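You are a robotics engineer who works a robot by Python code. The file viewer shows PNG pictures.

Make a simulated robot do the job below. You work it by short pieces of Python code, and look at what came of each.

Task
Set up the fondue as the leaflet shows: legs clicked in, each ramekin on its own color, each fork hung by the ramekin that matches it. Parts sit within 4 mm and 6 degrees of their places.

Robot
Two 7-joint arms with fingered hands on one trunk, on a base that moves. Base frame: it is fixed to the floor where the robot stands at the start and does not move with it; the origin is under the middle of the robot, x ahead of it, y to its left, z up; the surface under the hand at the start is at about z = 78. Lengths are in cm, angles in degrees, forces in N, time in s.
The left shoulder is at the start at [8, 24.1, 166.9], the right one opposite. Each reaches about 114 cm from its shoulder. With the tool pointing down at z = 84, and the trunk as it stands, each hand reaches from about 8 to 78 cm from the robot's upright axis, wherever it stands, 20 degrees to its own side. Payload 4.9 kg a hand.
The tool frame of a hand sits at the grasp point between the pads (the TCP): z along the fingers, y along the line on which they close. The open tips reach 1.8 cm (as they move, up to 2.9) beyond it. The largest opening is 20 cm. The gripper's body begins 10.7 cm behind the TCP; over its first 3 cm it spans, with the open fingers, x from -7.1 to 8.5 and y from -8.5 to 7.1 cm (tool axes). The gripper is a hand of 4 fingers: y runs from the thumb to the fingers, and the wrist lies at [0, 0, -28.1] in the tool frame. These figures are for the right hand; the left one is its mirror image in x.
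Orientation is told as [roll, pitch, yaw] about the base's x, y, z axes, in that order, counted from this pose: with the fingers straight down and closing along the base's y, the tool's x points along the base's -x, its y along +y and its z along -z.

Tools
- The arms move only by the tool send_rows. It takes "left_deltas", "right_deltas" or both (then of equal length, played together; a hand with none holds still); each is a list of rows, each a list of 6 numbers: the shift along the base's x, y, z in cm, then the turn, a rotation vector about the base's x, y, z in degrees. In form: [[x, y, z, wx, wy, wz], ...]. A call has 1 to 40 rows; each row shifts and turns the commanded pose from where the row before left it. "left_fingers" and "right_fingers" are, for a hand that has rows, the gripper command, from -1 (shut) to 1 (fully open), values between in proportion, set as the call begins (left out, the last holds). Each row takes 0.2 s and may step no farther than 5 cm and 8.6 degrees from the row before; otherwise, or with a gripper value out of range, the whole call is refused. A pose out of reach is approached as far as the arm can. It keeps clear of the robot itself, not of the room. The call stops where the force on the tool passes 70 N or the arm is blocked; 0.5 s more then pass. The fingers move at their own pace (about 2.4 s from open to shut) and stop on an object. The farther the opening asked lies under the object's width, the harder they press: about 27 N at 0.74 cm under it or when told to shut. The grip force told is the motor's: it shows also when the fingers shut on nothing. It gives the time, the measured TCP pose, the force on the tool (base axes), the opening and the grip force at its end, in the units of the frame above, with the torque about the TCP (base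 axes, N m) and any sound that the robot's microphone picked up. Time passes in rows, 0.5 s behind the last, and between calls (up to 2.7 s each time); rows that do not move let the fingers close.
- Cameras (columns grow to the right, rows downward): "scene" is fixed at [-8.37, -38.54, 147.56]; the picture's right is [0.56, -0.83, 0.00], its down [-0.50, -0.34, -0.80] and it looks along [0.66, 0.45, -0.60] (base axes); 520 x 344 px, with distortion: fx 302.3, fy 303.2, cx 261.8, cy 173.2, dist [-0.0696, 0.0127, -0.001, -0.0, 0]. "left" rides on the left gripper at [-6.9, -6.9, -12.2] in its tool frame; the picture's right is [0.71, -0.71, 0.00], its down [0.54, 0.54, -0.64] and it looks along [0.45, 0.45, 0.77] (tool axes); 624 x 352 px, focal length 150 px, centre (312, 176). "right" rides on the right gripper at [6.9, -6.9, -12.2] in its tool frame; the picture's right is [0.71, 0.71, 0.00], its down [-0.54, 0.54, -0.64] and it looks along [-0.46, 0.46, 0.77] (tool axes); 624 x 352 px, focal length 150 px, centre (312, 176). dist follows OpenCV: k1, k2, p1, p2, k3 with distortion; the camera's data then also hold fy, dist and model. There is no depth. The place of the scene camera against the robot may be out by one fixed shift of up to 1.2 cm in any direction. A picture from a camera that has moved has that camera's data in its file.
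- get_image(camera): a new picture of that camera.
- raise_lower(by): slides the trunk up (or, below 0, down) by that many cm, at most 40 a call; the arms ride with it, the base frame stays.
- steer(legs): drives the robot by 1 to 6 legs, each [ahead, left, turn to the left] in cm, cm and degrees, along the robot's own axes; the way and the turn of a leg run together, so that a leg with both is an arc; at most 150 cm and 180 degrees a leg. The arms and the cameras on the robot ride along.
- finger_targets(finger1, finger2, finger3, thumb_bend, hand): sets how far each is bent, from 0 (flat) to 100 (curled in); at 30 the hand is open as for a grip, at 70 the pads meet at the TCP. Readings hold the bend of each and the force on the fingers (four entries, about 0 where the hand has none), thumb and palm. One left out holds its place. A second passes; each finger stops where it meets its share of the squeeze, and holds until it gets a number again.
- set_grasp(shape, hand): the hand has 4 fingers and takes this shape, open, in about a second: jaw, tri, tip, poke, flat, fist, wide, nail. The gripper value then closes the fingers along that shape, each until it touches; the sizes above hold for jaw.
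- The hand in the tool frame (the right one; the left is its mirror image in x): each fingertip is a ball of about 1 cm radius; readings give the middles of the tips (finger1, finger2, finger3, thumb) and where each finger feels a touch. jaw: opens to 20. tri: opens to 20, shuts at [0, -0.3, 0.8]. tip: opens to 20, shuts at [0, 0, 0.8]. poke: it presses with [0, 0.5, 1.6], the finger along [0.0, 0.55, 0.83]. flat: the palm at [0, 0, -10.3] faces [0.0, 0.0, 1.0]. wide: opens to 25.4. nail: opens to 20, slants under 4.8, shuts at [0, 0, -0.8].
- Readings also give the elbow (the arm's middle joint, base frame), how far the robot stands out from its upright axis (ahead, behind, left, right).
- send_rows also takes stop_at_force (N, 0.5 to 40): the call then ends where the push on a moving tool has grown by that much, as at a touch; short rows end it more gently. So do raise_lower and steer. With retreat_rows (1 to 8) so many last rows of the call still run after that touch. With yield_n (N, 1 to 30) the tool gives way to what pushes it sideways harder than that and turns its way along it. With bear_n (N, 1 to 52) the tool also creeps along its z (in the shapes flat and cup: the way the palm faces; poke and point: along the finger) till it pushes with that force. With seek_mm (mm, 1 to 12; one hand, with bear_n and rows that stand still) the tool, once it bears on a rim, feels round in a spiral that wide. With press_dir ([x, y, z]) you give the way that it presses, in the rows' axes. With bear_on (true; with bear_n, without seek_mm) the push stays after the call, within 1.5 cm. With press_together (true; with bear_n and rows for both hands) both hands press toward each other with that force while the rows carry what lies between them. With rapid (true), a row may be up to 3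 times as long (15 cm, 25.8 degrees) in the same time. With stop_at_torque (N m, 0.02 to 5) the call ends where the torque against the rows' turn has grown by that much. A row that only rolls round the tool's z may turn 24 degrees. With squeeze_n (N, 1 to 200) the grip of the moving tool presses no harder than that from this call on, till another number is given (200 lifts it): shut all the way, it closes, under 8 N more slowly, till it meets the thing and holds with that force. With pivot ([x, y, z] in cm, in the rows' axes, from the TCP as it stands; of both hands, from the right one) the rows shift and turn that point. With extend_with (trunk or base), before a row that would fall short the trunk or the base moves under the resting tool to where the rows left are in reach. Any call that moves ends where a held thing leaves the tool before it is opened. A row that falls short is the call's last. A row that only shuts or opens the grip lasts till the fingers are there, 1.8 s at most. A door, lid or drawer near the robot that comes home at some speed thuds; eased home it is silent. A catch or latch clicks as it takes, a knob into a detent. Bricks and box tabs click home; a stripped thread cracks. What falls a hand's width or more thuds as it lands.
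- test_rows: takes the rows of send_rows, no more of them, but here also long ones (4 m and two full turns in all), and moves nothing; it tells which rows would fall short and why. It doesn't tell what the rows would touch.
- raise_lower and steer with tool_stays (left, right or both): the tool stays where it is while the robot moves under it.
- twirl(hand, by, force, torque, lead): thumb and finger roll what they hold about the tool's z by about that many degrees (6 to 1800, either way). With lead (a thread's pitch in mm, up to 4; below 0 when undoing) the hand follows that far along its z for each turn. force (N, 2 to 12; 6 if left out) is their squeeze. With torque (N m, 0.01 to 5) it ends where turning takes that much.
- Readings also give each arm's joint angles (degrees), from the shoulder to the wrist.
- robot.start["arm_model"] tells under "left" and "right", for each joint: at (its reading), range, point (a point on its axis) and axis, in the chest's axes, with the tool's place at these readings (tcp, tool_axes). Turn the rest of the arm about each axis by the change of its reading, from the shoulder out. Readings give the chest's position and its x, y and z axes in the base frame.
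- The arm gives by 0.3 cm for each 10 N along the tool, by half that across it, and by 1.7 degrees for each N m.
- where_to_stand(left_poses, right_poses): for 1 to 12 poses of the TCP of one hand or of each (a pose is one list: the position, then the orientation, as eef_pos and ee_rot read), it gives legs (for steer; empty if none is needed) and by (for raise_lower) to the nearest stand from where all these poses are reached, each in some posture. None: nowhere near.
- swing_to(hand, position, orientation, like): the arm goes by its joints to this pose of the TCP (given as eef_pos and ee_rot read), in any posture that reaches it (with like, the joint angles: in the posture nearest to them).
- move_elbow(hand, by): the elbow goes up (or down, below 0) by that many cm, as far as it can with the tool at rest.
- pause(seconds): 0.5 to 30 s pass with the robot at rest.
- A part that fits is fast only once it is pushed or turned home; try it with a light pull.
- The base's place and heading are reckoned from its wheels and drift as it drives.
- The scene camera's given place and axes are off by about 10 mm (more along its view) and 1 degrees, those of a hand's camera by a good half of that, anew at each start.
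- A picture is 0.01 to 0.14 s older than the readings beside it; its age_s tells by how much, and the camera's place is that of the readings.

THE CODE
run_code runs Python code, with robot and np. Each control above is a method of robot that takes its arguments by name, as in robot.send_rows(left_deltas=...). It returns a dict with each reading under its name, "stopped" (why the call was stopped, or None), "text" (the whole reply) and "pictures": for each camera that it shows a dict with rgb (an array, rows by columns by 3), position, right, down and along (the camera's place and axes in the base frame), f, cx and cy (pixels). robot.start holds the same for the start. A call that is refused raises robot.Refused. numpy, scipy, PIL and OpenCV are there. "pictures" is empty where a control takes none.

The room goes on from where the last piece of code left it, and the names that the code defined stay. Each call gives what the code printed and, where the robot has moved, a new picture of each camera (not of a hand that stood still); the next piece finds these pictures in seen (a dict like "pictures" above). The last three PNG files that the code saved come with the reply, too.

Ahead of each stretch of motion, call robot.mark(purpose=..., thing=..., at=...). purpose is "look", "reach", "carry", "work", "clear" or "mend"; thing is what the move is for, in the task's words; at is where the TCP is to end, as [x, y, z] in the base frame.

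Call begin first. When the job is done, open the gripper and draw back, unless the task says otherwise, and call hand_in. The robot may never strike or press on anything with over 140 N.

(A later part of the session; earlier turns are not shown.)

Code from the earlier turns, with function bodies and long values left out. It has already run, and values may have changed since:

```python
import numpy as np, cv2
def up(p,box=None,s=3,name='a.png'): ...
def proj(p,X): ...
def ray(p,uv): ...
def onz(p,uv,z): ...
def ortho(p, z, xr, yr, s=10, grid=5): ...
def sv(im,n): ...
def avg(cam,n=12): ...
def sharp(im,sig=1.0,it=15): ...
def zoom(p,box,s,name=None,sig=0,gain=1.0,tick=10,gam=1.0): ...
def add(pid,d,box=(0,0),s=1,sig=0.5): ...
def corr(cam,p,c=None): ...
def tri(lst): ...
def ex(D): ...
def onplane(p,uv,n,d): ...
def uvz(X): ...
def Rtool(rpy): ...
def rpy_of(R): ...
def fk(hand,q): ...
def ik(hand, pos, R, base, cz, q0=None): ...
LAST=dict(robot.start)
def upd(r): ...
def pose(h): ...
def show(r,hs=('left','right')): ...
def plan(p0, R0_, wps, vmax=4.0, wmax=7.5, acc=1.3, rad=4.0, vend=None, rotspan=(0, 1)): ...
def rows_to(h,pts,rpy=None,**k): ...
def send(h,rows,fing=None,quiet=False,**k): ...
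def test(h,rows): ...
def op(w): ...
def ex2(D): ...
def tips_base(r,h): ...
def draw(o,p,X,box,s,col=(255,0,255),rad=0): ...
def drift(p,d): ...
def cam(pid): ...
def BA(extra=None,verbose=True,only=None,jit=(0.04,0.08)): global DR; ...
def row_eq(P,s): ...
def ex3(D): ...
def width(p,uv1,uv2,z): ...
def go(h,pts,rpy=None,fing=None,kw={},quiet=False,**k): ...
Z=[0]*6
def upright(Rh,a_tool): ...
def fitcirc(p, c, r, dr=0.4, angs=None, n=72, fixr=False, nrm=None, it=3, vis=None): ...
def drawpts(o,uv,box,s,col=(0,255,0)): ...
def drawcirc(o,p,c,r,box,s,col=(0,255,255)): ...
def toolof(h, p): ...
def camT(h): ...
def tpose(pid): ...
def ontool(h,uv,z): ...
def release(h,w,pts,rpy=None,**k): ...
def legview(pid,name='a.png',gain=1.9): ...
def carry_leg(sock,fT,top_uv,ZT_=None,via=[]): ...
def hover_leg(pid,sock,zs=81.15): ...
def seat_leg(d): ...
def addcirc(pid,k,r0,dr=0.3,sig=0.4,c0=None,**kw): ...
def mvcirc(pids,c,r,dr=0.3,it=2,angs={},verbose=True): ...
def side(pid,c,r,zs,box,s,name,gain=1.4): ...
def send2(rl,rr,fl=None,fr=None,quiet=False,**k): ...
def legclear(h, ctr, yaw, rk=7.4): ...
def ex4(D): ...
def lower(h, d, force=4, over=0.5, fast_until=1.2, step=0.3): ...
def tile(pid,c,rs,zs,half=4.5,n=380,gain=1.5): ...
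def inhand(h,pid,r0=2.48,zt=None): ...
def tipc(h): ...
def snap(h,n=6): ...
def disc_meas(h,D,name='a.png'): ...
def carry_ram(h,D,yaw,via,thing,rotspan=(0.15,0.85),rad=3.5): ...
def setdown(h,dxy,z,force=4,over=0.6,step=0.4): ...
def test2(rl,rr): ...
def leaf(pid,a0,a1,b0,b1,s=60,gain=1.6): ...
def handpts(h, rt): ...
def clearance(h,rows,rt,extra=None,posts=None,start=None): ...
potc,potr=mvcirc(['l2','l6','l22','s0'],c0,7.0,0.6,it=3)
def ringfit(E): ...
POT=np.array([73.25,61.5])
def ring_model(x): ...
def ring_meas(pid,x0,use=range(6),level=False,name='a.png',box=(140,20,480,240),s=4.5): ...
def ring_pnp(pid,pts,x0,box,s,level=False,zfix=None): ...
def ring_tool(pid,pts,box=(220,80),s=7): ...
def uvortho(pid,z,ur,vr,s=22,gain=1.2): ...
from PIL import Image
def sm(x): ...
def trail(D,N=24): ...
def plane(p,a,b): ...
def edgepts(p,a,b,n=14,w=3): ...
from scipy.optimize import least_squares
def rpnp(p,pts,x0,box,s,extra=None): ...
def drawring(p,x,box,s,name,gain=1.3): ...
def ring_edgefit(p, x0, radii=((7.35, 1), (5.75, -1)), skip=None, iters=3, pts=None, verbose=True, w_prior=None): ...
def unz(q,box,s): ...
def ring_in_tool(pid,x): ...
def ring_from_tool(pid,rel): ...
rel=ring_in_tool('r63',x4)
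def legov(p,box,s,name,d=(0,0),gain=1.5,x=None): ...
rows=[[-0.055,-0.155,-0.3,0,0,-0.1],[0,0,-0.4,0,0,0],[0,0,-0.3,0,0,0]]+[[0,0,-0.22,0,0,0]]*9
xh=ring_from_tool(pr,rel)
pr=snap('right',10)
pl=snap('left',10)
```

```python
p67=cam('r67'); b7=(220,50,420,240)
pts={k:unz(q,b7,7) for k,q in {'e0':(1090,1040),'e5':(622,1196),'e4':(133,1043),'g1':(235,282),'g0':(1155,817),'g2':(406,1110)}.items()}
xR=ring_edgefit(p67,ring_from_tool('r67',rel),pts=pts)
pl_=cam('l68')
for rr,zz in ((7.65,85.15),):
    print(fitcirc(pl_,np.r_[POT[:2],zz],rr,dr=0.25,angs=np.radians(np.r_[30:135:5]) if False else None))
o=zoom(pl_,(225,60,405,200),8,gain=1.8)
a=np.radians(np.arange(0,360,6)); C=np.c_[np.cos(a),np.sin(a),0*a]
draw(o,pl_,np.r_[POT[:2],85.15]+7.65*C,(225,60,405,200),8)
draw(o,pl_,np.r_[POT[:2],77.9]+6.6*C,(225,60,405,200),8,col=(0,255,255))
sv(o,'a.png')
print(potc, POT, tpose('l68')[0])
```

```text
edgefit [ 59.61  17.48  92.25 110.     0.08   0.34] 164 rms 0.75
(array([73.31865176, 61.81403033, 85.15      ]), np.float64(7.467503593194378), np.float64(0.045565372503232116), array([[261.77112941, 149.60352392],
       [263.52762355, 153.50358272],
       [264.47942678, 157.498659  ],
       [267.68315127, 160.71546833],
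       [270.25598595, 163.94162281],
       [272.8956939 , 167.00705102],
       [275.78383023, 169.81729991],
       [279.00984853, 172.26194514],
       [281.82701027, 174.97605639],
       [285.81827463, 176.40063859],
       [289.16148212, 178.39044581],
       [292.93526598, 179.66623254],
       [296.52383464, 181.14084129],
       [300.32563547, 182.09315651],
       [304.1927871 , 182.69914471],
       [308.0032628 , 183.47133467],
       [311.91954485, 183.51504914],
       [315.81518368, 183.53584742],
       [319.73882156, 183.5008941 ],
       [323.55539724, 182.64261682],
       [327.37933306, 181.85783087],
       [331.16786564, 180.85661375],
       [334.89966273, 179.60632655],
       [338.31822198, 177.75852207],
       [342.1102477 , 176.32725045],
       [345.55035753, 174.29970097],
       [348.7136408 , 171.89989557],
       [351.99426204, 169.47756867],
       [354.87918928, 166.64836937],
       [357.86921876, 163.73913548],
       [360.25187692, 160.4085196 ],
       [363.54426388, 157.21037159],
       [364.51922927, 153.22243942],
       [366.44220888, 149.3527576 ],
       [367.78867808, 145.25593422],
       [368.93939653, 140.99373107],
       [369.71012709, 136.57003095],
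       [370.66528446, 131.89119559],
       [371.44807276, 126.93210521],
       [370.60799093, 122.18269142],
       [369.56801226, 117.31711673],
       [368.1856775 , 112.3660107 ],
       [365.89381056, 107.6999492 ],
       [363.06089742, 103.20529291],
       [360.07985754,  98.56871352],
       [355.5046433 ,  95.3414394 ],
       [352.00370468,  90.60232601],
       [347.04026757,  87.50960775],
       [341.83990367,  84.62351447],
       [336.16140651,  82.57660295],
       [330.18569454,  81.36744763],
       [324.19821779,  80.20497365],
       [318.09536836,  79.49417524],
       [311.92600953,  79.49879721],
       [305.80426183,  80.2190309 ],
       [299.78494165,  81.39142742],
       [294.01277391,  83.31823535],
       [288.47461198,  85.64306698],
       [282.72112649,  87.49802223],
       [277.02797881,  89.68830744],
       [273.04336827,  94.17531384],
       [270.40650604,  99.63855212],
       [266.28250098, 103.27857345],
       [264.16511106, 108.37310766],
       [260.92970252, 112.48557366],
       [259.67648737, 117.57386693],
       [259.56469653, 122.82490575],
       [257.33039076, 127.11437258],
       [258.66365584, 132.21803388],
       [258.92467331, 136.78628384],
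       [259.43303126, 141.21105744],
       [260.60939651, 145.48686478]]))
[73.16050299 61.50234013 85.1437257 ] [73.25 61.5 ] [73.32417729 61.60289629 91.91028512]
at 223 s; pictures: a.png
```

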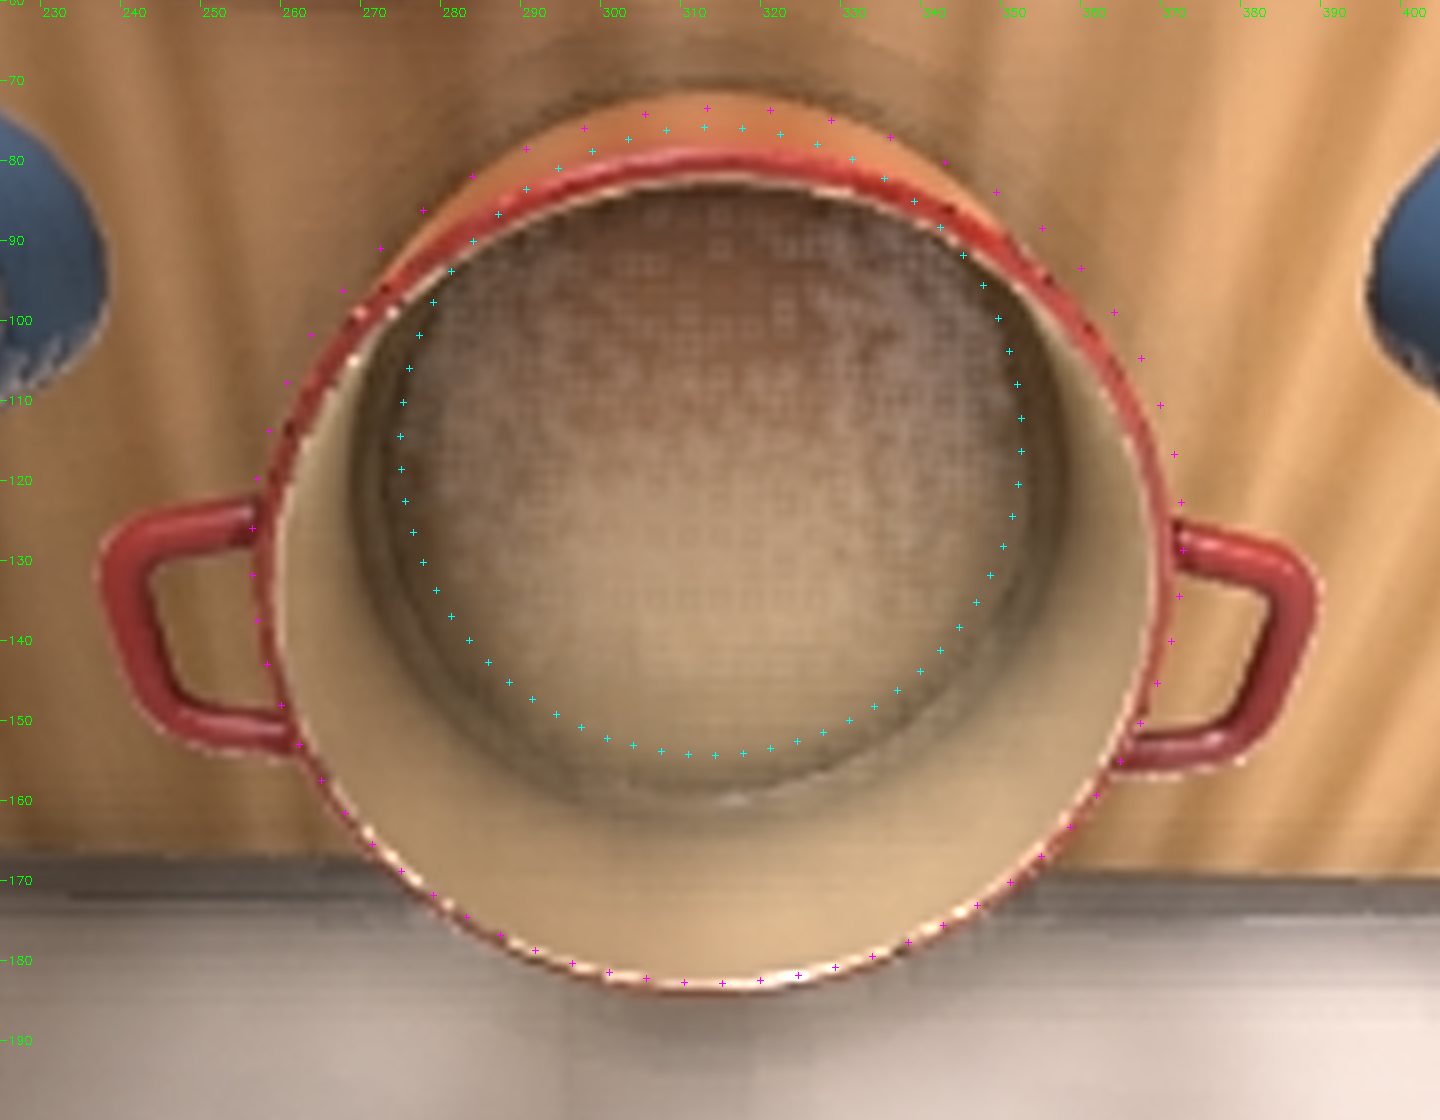

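```python
bp=(225,60,405,200)
def circfit_pts(p,uvs,z,r=None):
    X=np.array([onz(p,q,z) for q in uvs])[:,:2]
    f=lambda y:np.linalg.norm(X-y[:2],axis=1)-(y[2] if r is None else r)
    res=least_squares(f,np.r_[X.mean(0),5]); return res.x.round(2),res.fun.round(2)
outer=[unz(q,bp,8) for q in [(715,148),(255,610),(1172,600),(715,996),(358,306),(1082,308),(370,862),(1068,860),(540,965),(900,962),(520,186),(920,186)]]
for z in (84.8,85.15,85.5): print(z,circfit_pts(pl_,outer,z))
bot=[unz(q,bp,8) for q in [(715,91),(560,128),(870,124),(470,186),(960,178)]]
for z in (77.9,78.5,79): print('bot',z,[round(float(np.linalg.norm(onz(pl_,q,z)[:2]-[73.3,61.85])),2) for q in bot])
H=[onz(pl_,unz(q,bp,8),84.4) for q in [(250,520),(290,735),(1180,541),(1118,752),(120,570),(165,712),(1296,595),(1245,738)]]
H=np.array(H); print(H.round(2))
for a,b in (((0,1),(2,3)),((4,5),(6,7))):
    d=H[list(a)].mean(0)-H[list(b)].mean(0); print(np.degrees(np.arctan2(d[1],d[0])), H[list(a+b)].mean(0), np.linalg.norm(d))
```

```text
84.8 (array([73.36, 62.05,  7.81]), array([-0.04,  0.04, -0.09, -0.11,  0.01, -0.02,  0.08,  0.22, -0.09,
       -0.02,  0.02, -0.01]))
85.15 (array([73.34, 61.86,  7.67]), array([-0.04,  0.04, -0.09, -0.1 ,  0.01, -0.02,  0.08,  0.22, -0.09,
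       -0.02,  0.02, -0.01]))
85.5 (array([73.33, 61.67,  7.52]), array([-0.04,  0.04, -0.09, -0.1 ,  0.01, -0.02,  0.08,  0.21, -0.09,
       -0.02,  0.01, -0.01]))
bot 77.9 [7.53, 7.53, 7.56, 7.59, 7.66]
bot 78.5 [7.59, 7.57, 7.59, 7.61, 7.66]
bot 79 [7.63, 7.61, 7.63, 7.63, 7.67]
[[80.57 58.46 84.4 ]
 [81.34 62.43 84.4 ]
 [65.5  60.83 84.4 ]
 [66.13 64.84 84.4 ]
 [83.04 58.99 84.4 ]
 [83.42 61.67 84.4 ]
 [63.42 62.06 84.4 ]
 [63.82 64.85 84.4 ]]
-8.969725886711752 [73.38683232 61.64207565 84.4       ] 15.327064742607611
-9.060826351890912 [73.42507978 61.89227889 84.4       ] 19.859142932541165
at 223 s; pictures: none, as the robot has not moved
```

```python
PR=np.array(LAST['right_eef_pos']); PL=np.array(LAST['left_eef_pos'])
rr=rows_to('right',[PR+[0,0,5.0],[58.5,2,98.5],[57,-15,94.5]],[0,0,-25],vmax=3.5)
rl=rows_to('left',[PL+[0.03,0.15,-8.75]],[0,0,-53.5],vmax=1.6)
print(len(rr),len(rl)); 
path=PR+np.cumsum(np.array(rr)[:,:3],0); print(path.round(1).tolist())
n1=len(rl)+1
rl1=list(rl)+[Z]; rr1=list(rr[:n1]); rr2=list(rr[n1:]); 
while len(rr2)<7: rr2.append(Z)
test2(list(rl)+[Z]*(len(rr)-len(rl)),rr)
```

```text
14 7
[[59.6, 17.7, 93.4], [59.6, 17.6, 95.2], [59.4, 16.0, 97.5], [59.2, 12.8, 98.1], [59.0, 9.5, 98.2], [58.8, 6.2, 98.3], [58.6, 2.9, 98.3], [58.3, -0.3, 97.9], [58.0, -3.6, 97.2], [57.7, -6.8, 96.4], [57.4, -10.0, 95.7], [57.2, -12.8, 95.0], [57.0, -14.4, 94.6], [57.0, -15.0, 94.5]]
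14 min gap 46.0 every row is in reach
at 223 s; pictures: scene
```

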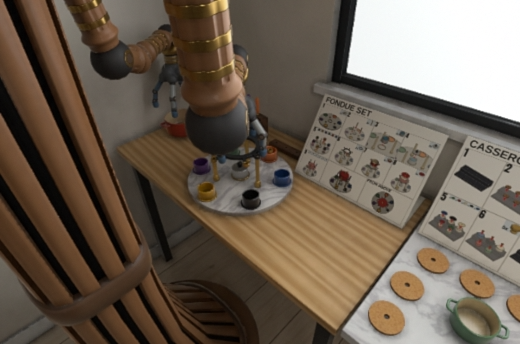

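```python
rr=np.array(rr,float); tot=rr[:,3:].sum(0); w=np.r_[0,0,0,np.sin(np.linspace(0,np.pi,len(rr)-1)[1:-1])]; w/=w.sum()
rr[:,3:]=w[:,None]*tot; rr[1,:2]=0; rr=rr.tolist()
rr1=rr[:n1]; rr2=rr[n1:]
while len(rr2)<7: rr2.append(Z)
robot.mark(purpose='reach',thing='pot',at=[73.2,61.75,83.3])
r=send2(rl1,rr1)
if not r['stopped']:
    r=send2([Z]*len(rr2),rr2,fl=-1,squeeze_n=200)
pl=snap('left',8); pr=snap('right',8); print(pl,pr)
zoom(cam(pl),(150,20,480,260),5,name='a.png',gain=1.7)
zoom(cam(pr),(420,100,624,340),6,name='b.png',gain=1.5)
```

```text
t 225.4 stopped: None
left [73.29, 61.69, 83.17] [0.1, 0.0, -53.3] F [0.3, 0.8, 0.2] T [0.04, -0.01, 0.02] w 18.4 g 0.1
   bend [33.0, 33.0, 33.0, 33.0] ff [0.0, 0.1, 0.1, 0.0, 0.0, 0.1] tips [[-10.24, -0.02, 0.79], [0.01, 10.21, 0.82], [10.16, -0.01, 0.84], [-0.04, -10.16, 0.94]] q [22.6, 11.6, 17.4, 67.0, -3.4, -78.0, 6.3] el [38.7, 42.16, 123.81]
right [58.3, -0.2, 97.88] [0.5, 0.2, -7.8] F [0.7, 0.4, 0.2] T [0.04, 0.01, -0.01] w 16.42 g 0.0
   bend [37.0, 37.0, 37.0, 37.0] ff [0.1, 0.0, 0.1, 0.0, 0.0, 0.0] tips [[9.19, -0.03, 0.75], [-0.05, 9.17, 0.74], [-9.18, 0.02, 0.8], [0.03, -9.19, 0.77]] q [-14.0, -7.1, -7.5, 108.4, -0.5, -101.3, -69.4] el [17.86, -9.71, 121.89]
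  > left joints allow a turn about the tool's z of: [180.0, -170.0]
  > right joints allow a turn about the tool's z of: [240.0, -100.0]
  > stops so far: 2, the hardest at 132 N
t 227.2 stopped: None
left [73.32, 61.71, 83.15] [0.0, 0.0, -53.3] F [-0.4, 0.9, -1.1] T [-0.01, -0.03, 0.01] w 15.27 g 4.1
   bend [40.0, 39.0, 39.0, 39.0] ff [0.4, 0.4, 1.3, 0.0, 0.8, 0.0] tips [[-8.56, 0.01, 0.8], [-0.02, 8.6, 0.83], [8.64, -0.05, 0.79], [-0.01, -8.63, 0.78]] q [22.6, 11.6, 17.4, 67.1, -3.3, -78.0, 6.3] el [38.7, 42.16, 123.81]
right [56.99, -14.93, 94.55] [-0.1, -0.4, -25.0] F [0.6, -0.8, 0.2] T [-0.01, 0.01, -0.01] w 16.42 g 0.1
   bend [37.0, 37.0, 37.0, 37.0] ff [0.0, 0.0, 0.0, 0.0, 0.0, 0.0] tips [[9.19, -0.03, 0.75], [-0.05, 9.17, 0.74], [-9.18, 0.02, 0.8], [0.03, -9.19, 0.77]] q [-5.1, -10.4, 3.3, 106.9, 0.5, -96.1, -71.6] el [15.18, -10.25, 121.96]
  > left_touch: [[-7.6, -0.1, 0.79], [0.03, 7.71, 0.75], [7.82, 0.06, 0.8], [0.18, -7.68, 0.69]]
  > left joints allow a turn about the tool's z of: [180.0, -170.0]
  > right joints allow a turn about the tool's z of: [250.0, -100.0]
  > stops so far: 2, the hardest at 132 N
l69 r70
at 227 s; pictures: scene, right, left, a.png, b.png
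```

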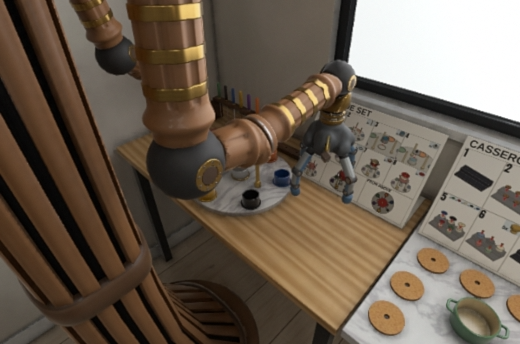

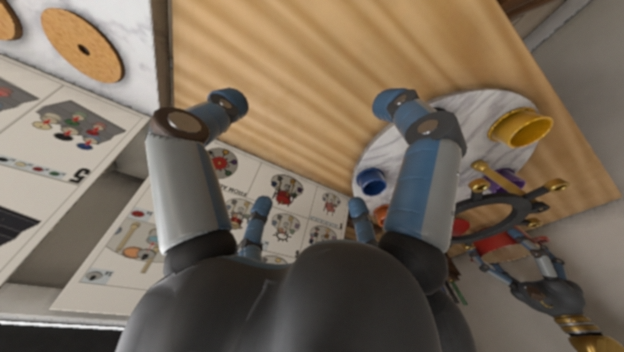

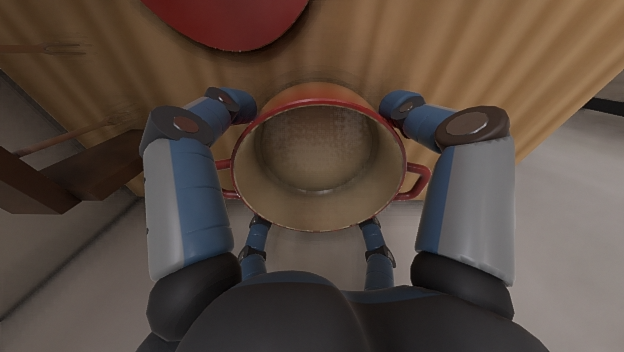

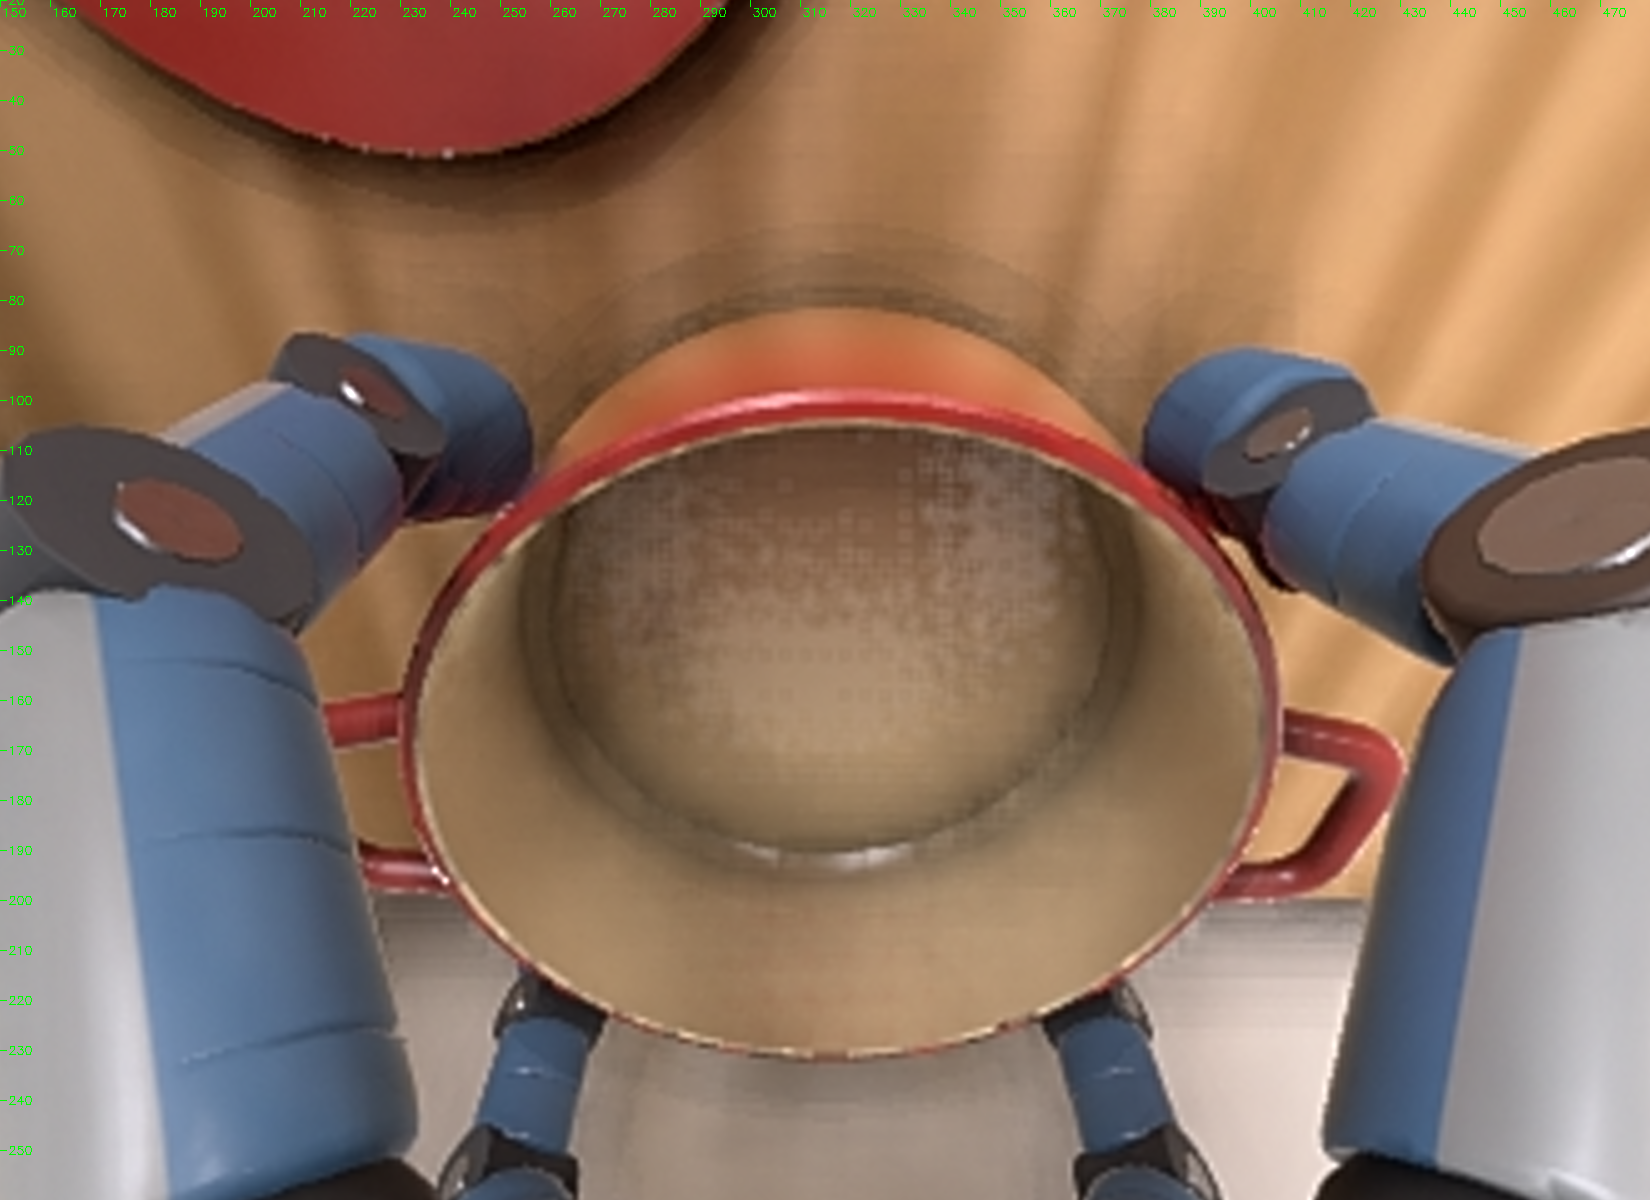

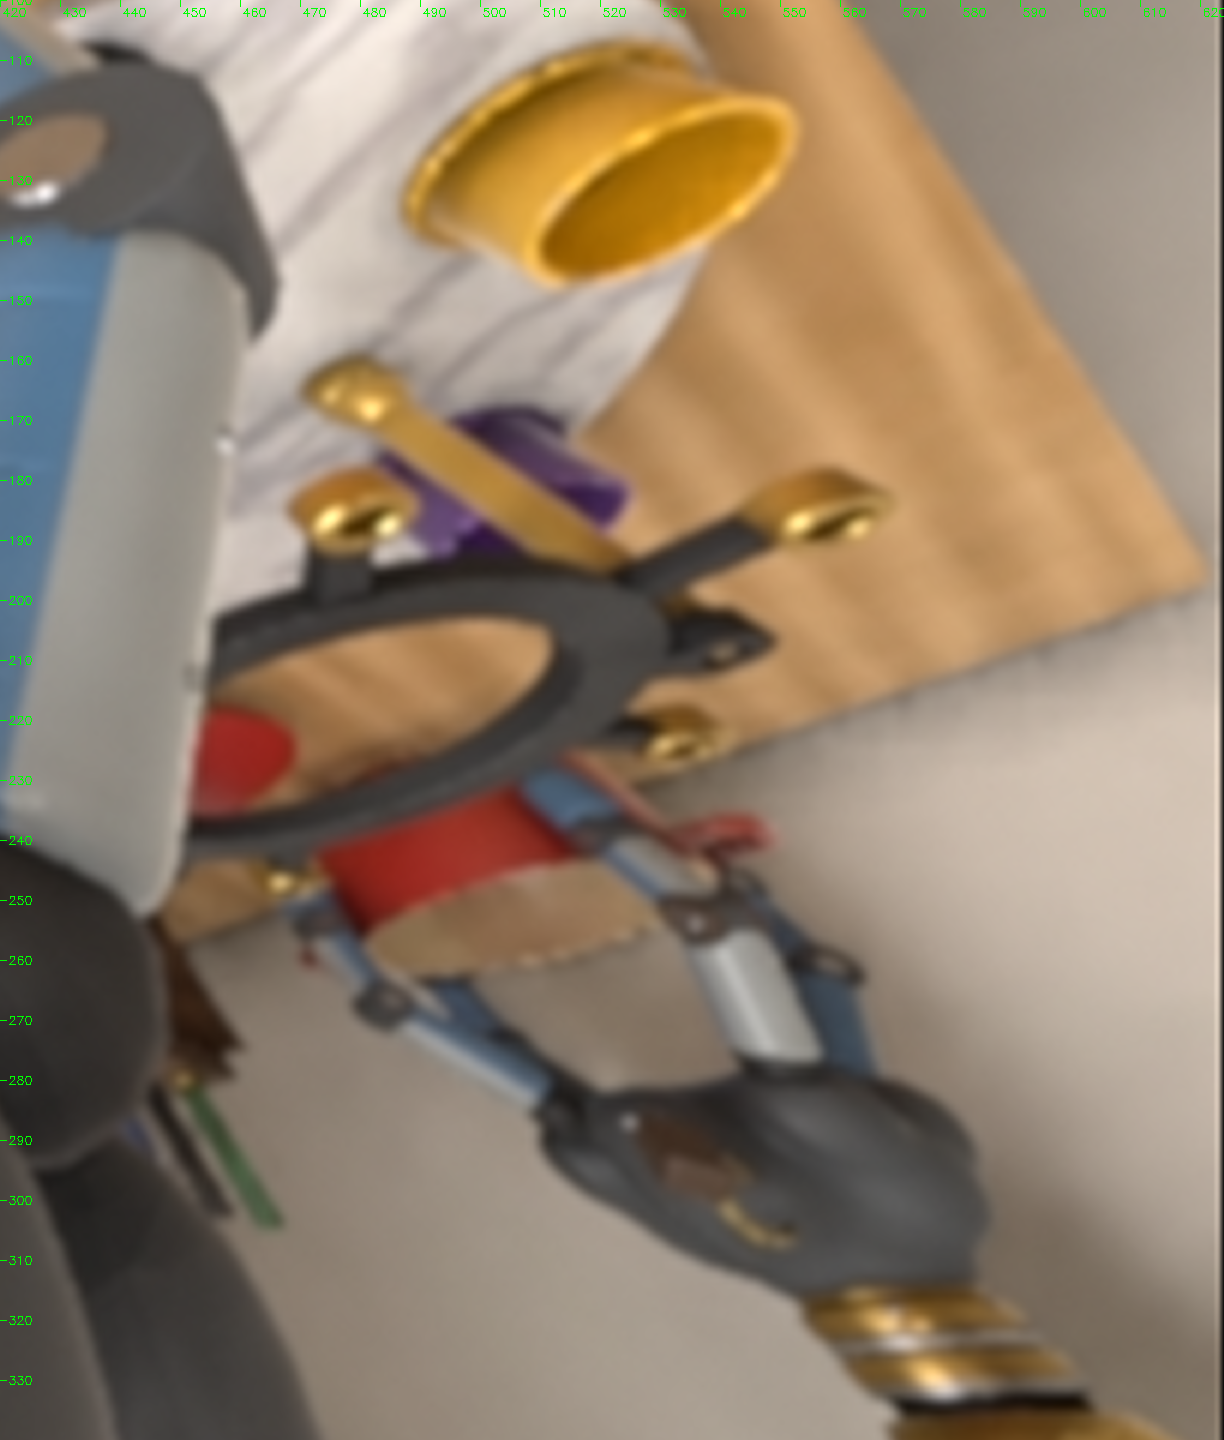

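```python
robot.mark(purpose='carry',thing='pot',at=[59.6,17.5,97.4])
r=send('left',[Z,[0,0,0.2,0,0,0],[0,0,0.5,0,0,0],[0,0,0.8,0,0,0]])
pl=snap('left',8); print(pl)
pl_=cam(pl); bp=(215,70,420,245)
zoom(pl_,bp,7,name='a.png',gain=1.7)
```

```text
t 228.5 stopped: None
left [73.23, 61.78, 84.72] [0.1, 0.0, -53.3] F [0.5, 0.5, -12.4] T [0.01, -0.03, -0.02] w 14.58 g 27.1
   bend [41.0, 41.0, 40.0, 41.0] ff [24.4, 24.9, 23.7, 0.0, 23.8, 0.1] tips [[-8.22, -0.05, 0.82], [-0.1, 8.33, 0.77], [8.34, -0.05, 0.79], [0.0, -8.33, 0.8]] q [22.3, 10.6, 17.3, 70.7, -3.0, -80.5, 6.5] el [38.11, 41.8, 123.59]
  > left_touch: [[-7.6, -0.14, 0.84], [0.04, 7.67, 0.77], [7.73, 0.07, 0.7], [0.11, -7.7, 0.78]]
  > left joints allow a turn about the tool's z of: [180.0, -170.0]
  > stops so far: 2, the hardest at 132 N
l71
at 228 s; pictures: scene, left, a.png
```

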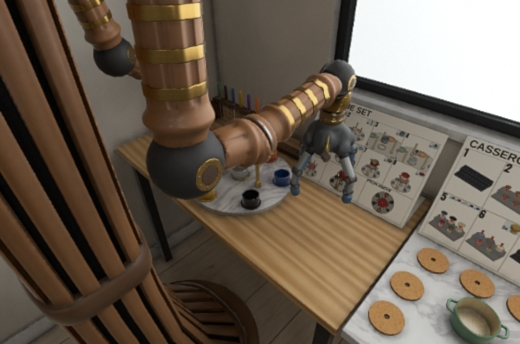

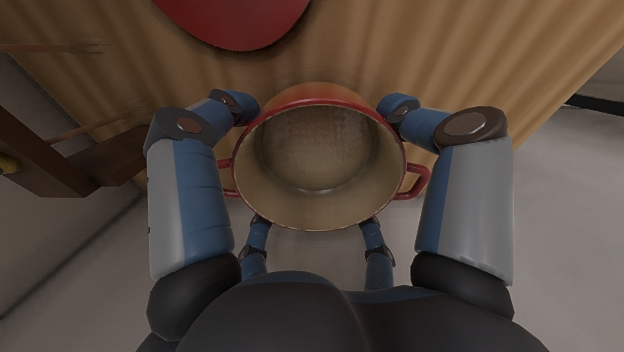

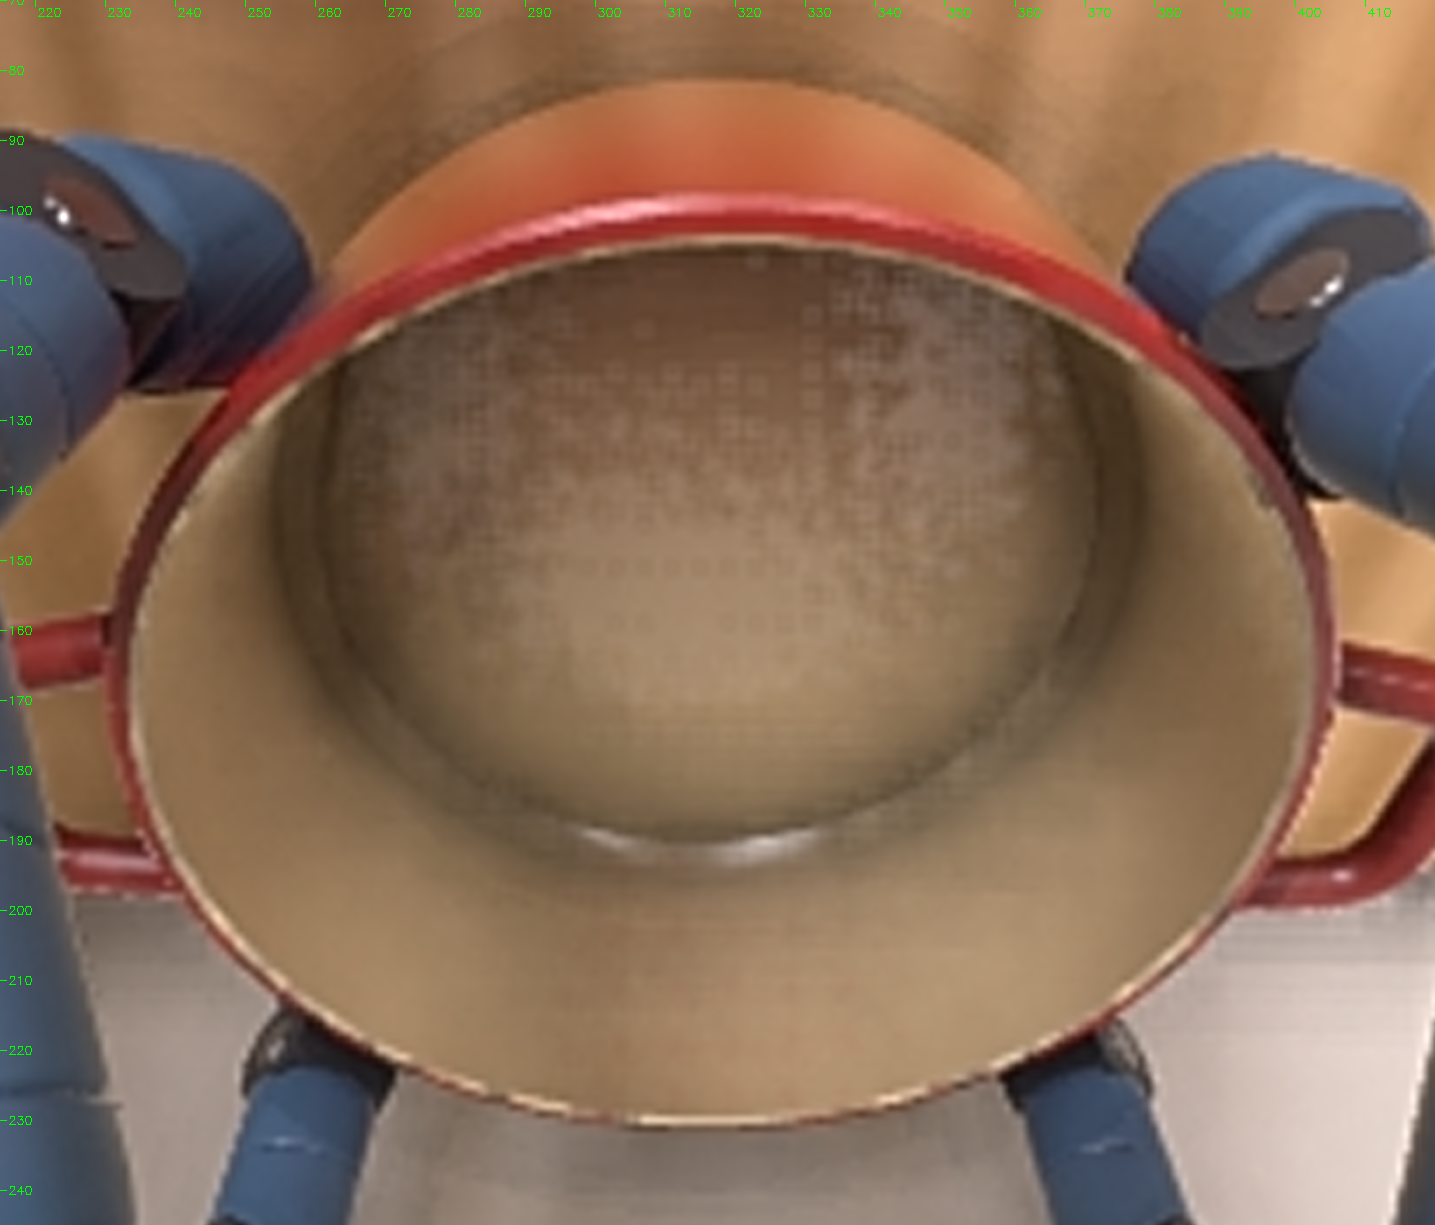

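```python
PL=np.array(LAST['left_eef_pos'])
Rp=Rtool([0,0,-143.6]); tgt=np.array([59.6,17.5,99.3])-Rp@np.array([0.06,0,0])
rl=rows_to('left',[PL+[-0.5,-1.5,7],[68,45,100.5],[tgt[0]+0.5,tgt[1]+2,100.5],tgt],[0,0,-143.6],vmax=3.2)
path=PL+np.cumsum(np.array(rl)[:,:3],0); d=np.linalg.norm(path[:,:2]-tgt[:2],axis=1)
print(np.c_[d,path[:,2]].round(1).tolist())
test2(rl,[Z]*len(rl))
assert path[d<24,2].min()>99.1
r=send('left',rl)
pl=snap('left',8); pr=snap('right',10); print(pl,pr)
o=zoom(cam(pl),(150,0,480,260),5,gain=1.7); sv(o,'a.png')
zoom(cam(pr),(420,140,624,352),7,name='b.png',gain=1.5)
```

```text
[[46.2, 85.3], [45.8, 87.1], [45.0, 89.8], [43.2, 92.3], [40.6, 94.0], [37.9, 95.5], [35.2, 97.0], [32.5, 98.5], [29.7, 99.7], [26.7, 100.4], [23.6, 100.5], [20.5, 100.5], [17.4, 100.5], [14.3, 100.5], [11.3, 100.5], [8.2, 100.5], [5.1, 100.5], [2.2, 100.2], [0.5, 99.6], [0.0, 99.3]]
20 min gap 32.8 every row is in reach
t 233.0 stopped: None
left [59.55, 17.37, 99.23] [-0.2, -0.3, -143.6] F [0.1, 0.3, -14.9] T [-0.01, 0.01, -0.02] w 14.56 g 26.9
   bend [41.0, 41.0, 40.0, 41.0] ff [23.5, 25.6, 24.5, 0.0, 23.1, 0.1] tips [[-8.22, -0.05, 0.82], [0.01, 8.28, 0.8], [8.34, -0.05, 0.79], [0.0, -8.33, 0.8]] q [-8.1, -8.8, -13.1, 111.7, -1.9, -103.3, -24.5] el [23.57, 37.55, 122.31]
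  > left_touch: [[-7.64, -0.1, 0.85], [-0.09, 7.7, 0.85], [7.79, 0.1, 0.81], [0.12, -7.7, 0.73]]
  > left joints allow a turn about the tool's z of: [150.0, -200.0]
  > stops so far: 2, the hardest at 132 N
l72 r73
at 233 s; pictures: scene, left, a.png, b.png
```

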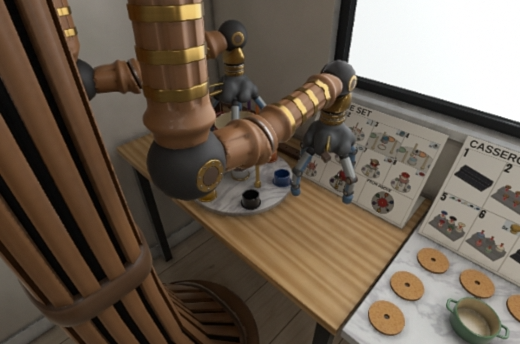

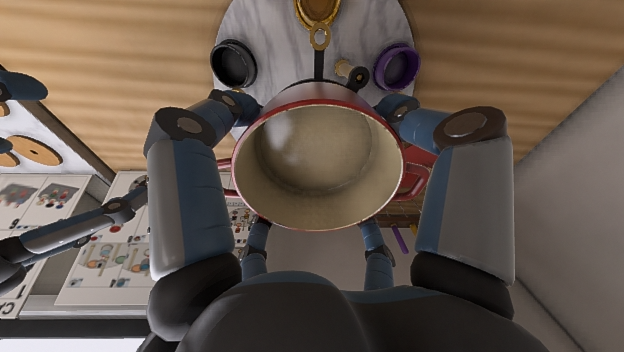

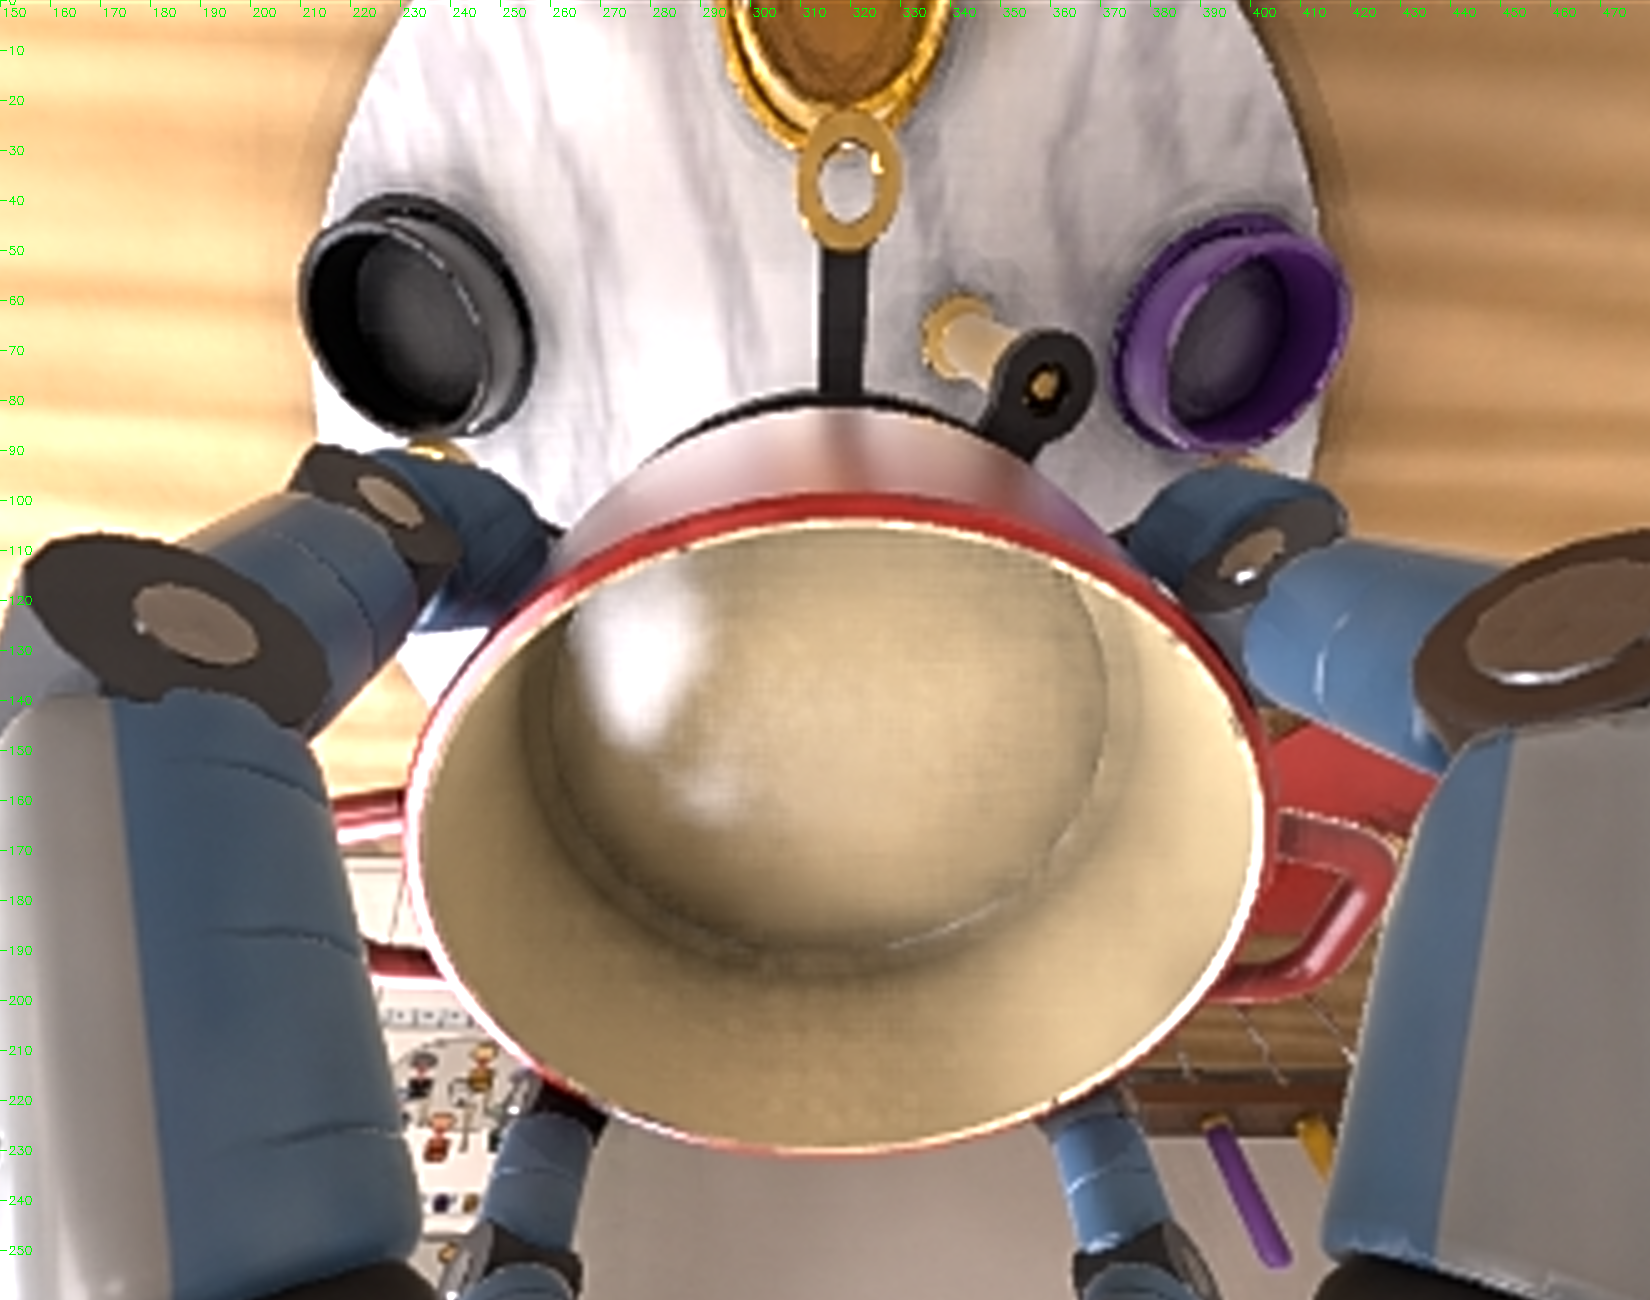

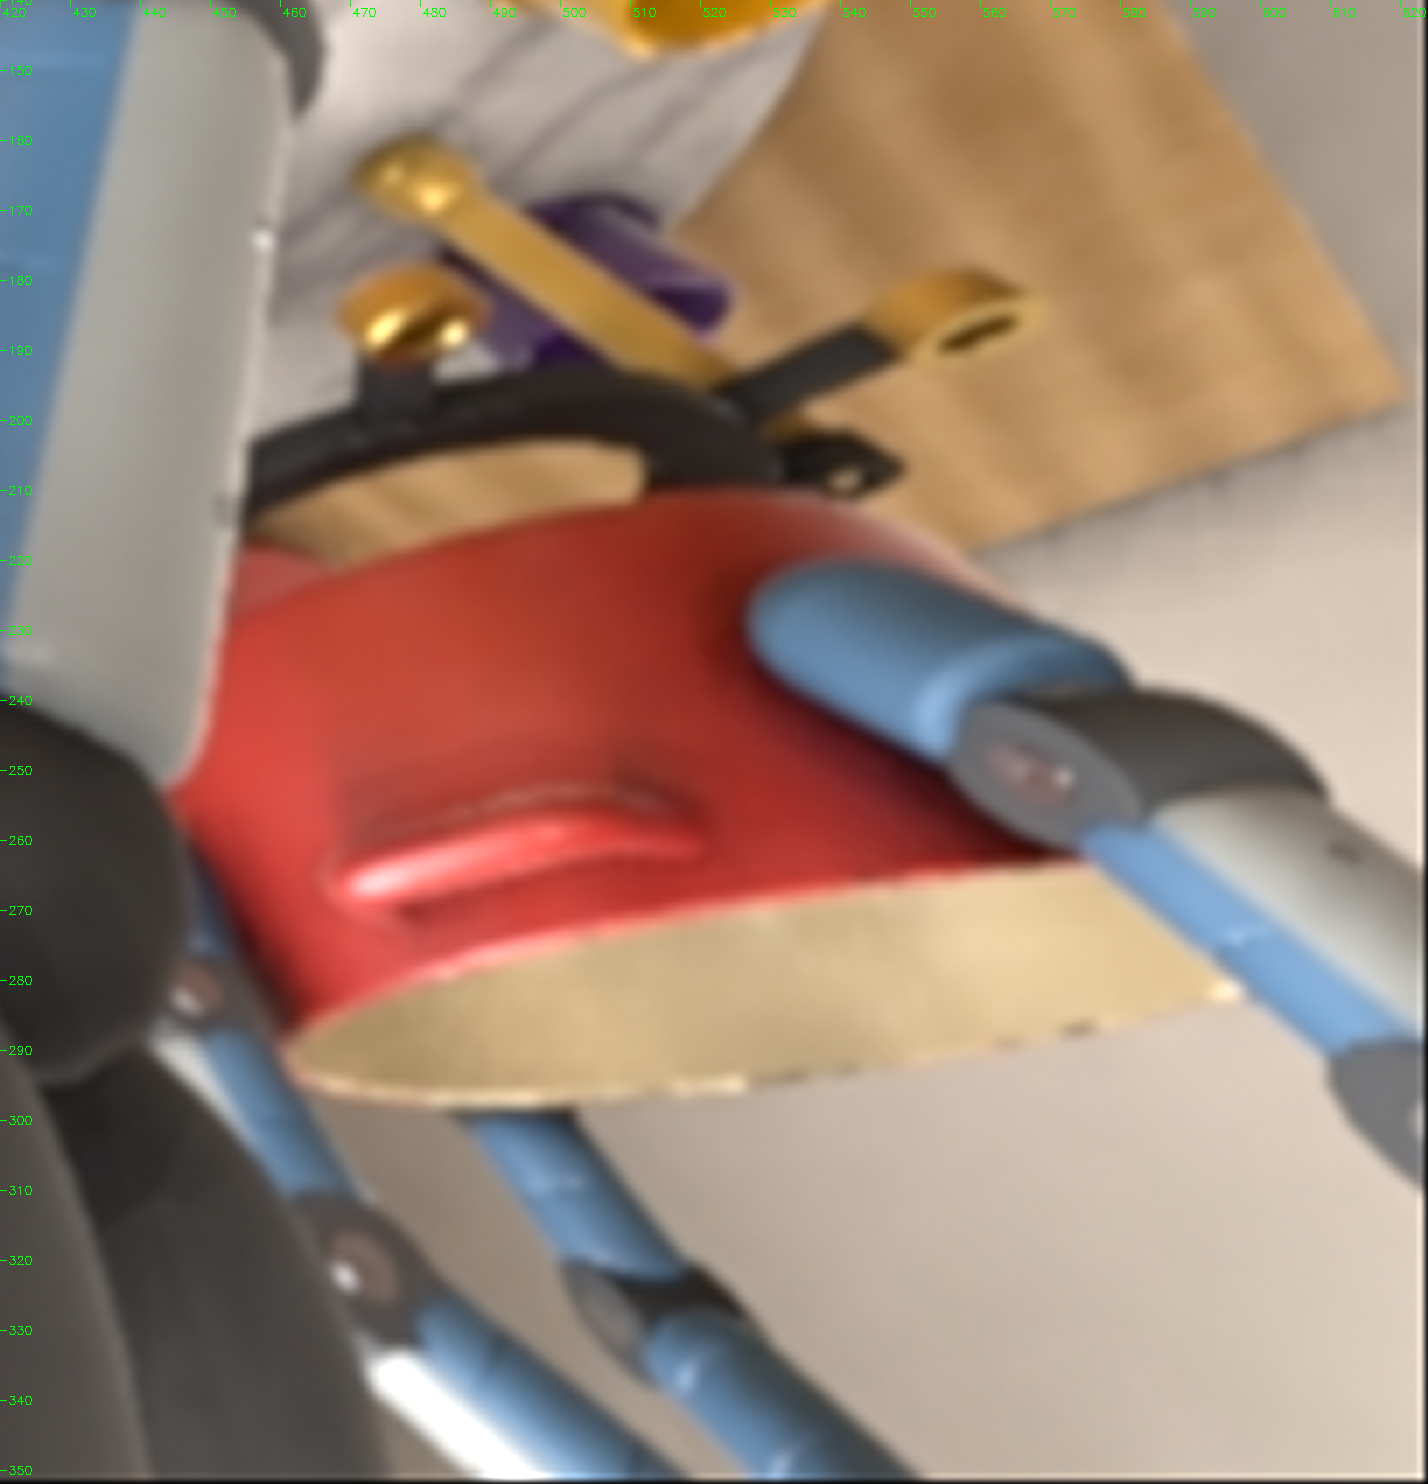

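```python
pl_=cam('l72'); b=(150,0,480,260)
Pt,Rt=tpose('l72'); print(Pt)
for z in (92.0,92.2,92.4):
    e=onz(pl_,unz((849,181),b,5),z); g=onz(pl_,unz((1043,384),b,5),z); ed=onz(pl_,unz((841,391),b,5),z)
    u=lambda a:np.array([np.cos(np.radians(a)),np.sin(np.radians(a)),0])
    print(z,(e-10.765*u(170.6)).round(2),(g-8.75*u(140.6)).round(2),(ed-7.35*u(170.6)).round(2))
bp=(215,70,420,245)
p71=cam('l71')
outer=[unz(q,bp,7) for q in [(730,192),(106,680),(1340,660),(720,1131),(235,385),(1215,362),(255,985),(1160,985),(500,1105),(940,1102),(480,228),(980,226)]]
for zt in (-1.9,-2.15,-2.4):
    X=np.array([ontool('left',q,zt) for q in outer])[:,:2]
    res=least_squares(lambda y:np.linalg.norm(X-y[:2],axis=1)-y[2],[0,0,7]); print(zt,res.x.round(2),res.fun.round(2))
o=zoom(pl_,(260,10,380,110),12,gain=1.5)
E,G,R=ring_model(np.array([59.6,17.5,92.2,110.6,0,0]))
for c,r0 in ((E[1],1.05),(E[1],0.53),(G[0],0.42),(np.array([59.6,17.5,92.2]),7.35)): draw(o,pl_,c+C*r0,(260,10,380,110),12,col=(0,255,255))
sv(o,'a.png')
```

```text
[59.57623218 17.1660165  99.30968943]
92.0 [59.68 17.35 92.  ] [59.58 17.3  92.  ] [59.56 17.36 92.  ]
92.2 [59.69 17.34 92.2 ] [59.55 17.26 92.2 ] [59.54 17.36 92.2 ]
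92.4 [59.7  17.33 92.4 ] [59.52 17.21 92.4 ] [59.52 17.36 92.4 ]
-1.9 [ 0.19 -0.04  7.65] [-0.02 -0.03 -0.02 -0.07 -0.02  0.02  0.07 -0.03 -0.04  0.1   0.04  0.01]
-2.15 [ 0.01 -0.2   7.45] [-0.02 -0.03 -0.02 -0.07 -0.02  0.02  0.07 -0.03 -0.04  0.1   0.03  0.01]
-2.4 [-0.18 -0.37  7.26] [-0.02 -0.03 -0.02 -0.07 -0.02  0.01  0.07 -0.03 -0.03  0.1   0.03  0.01]
at 233 s; pictures: a.png
```

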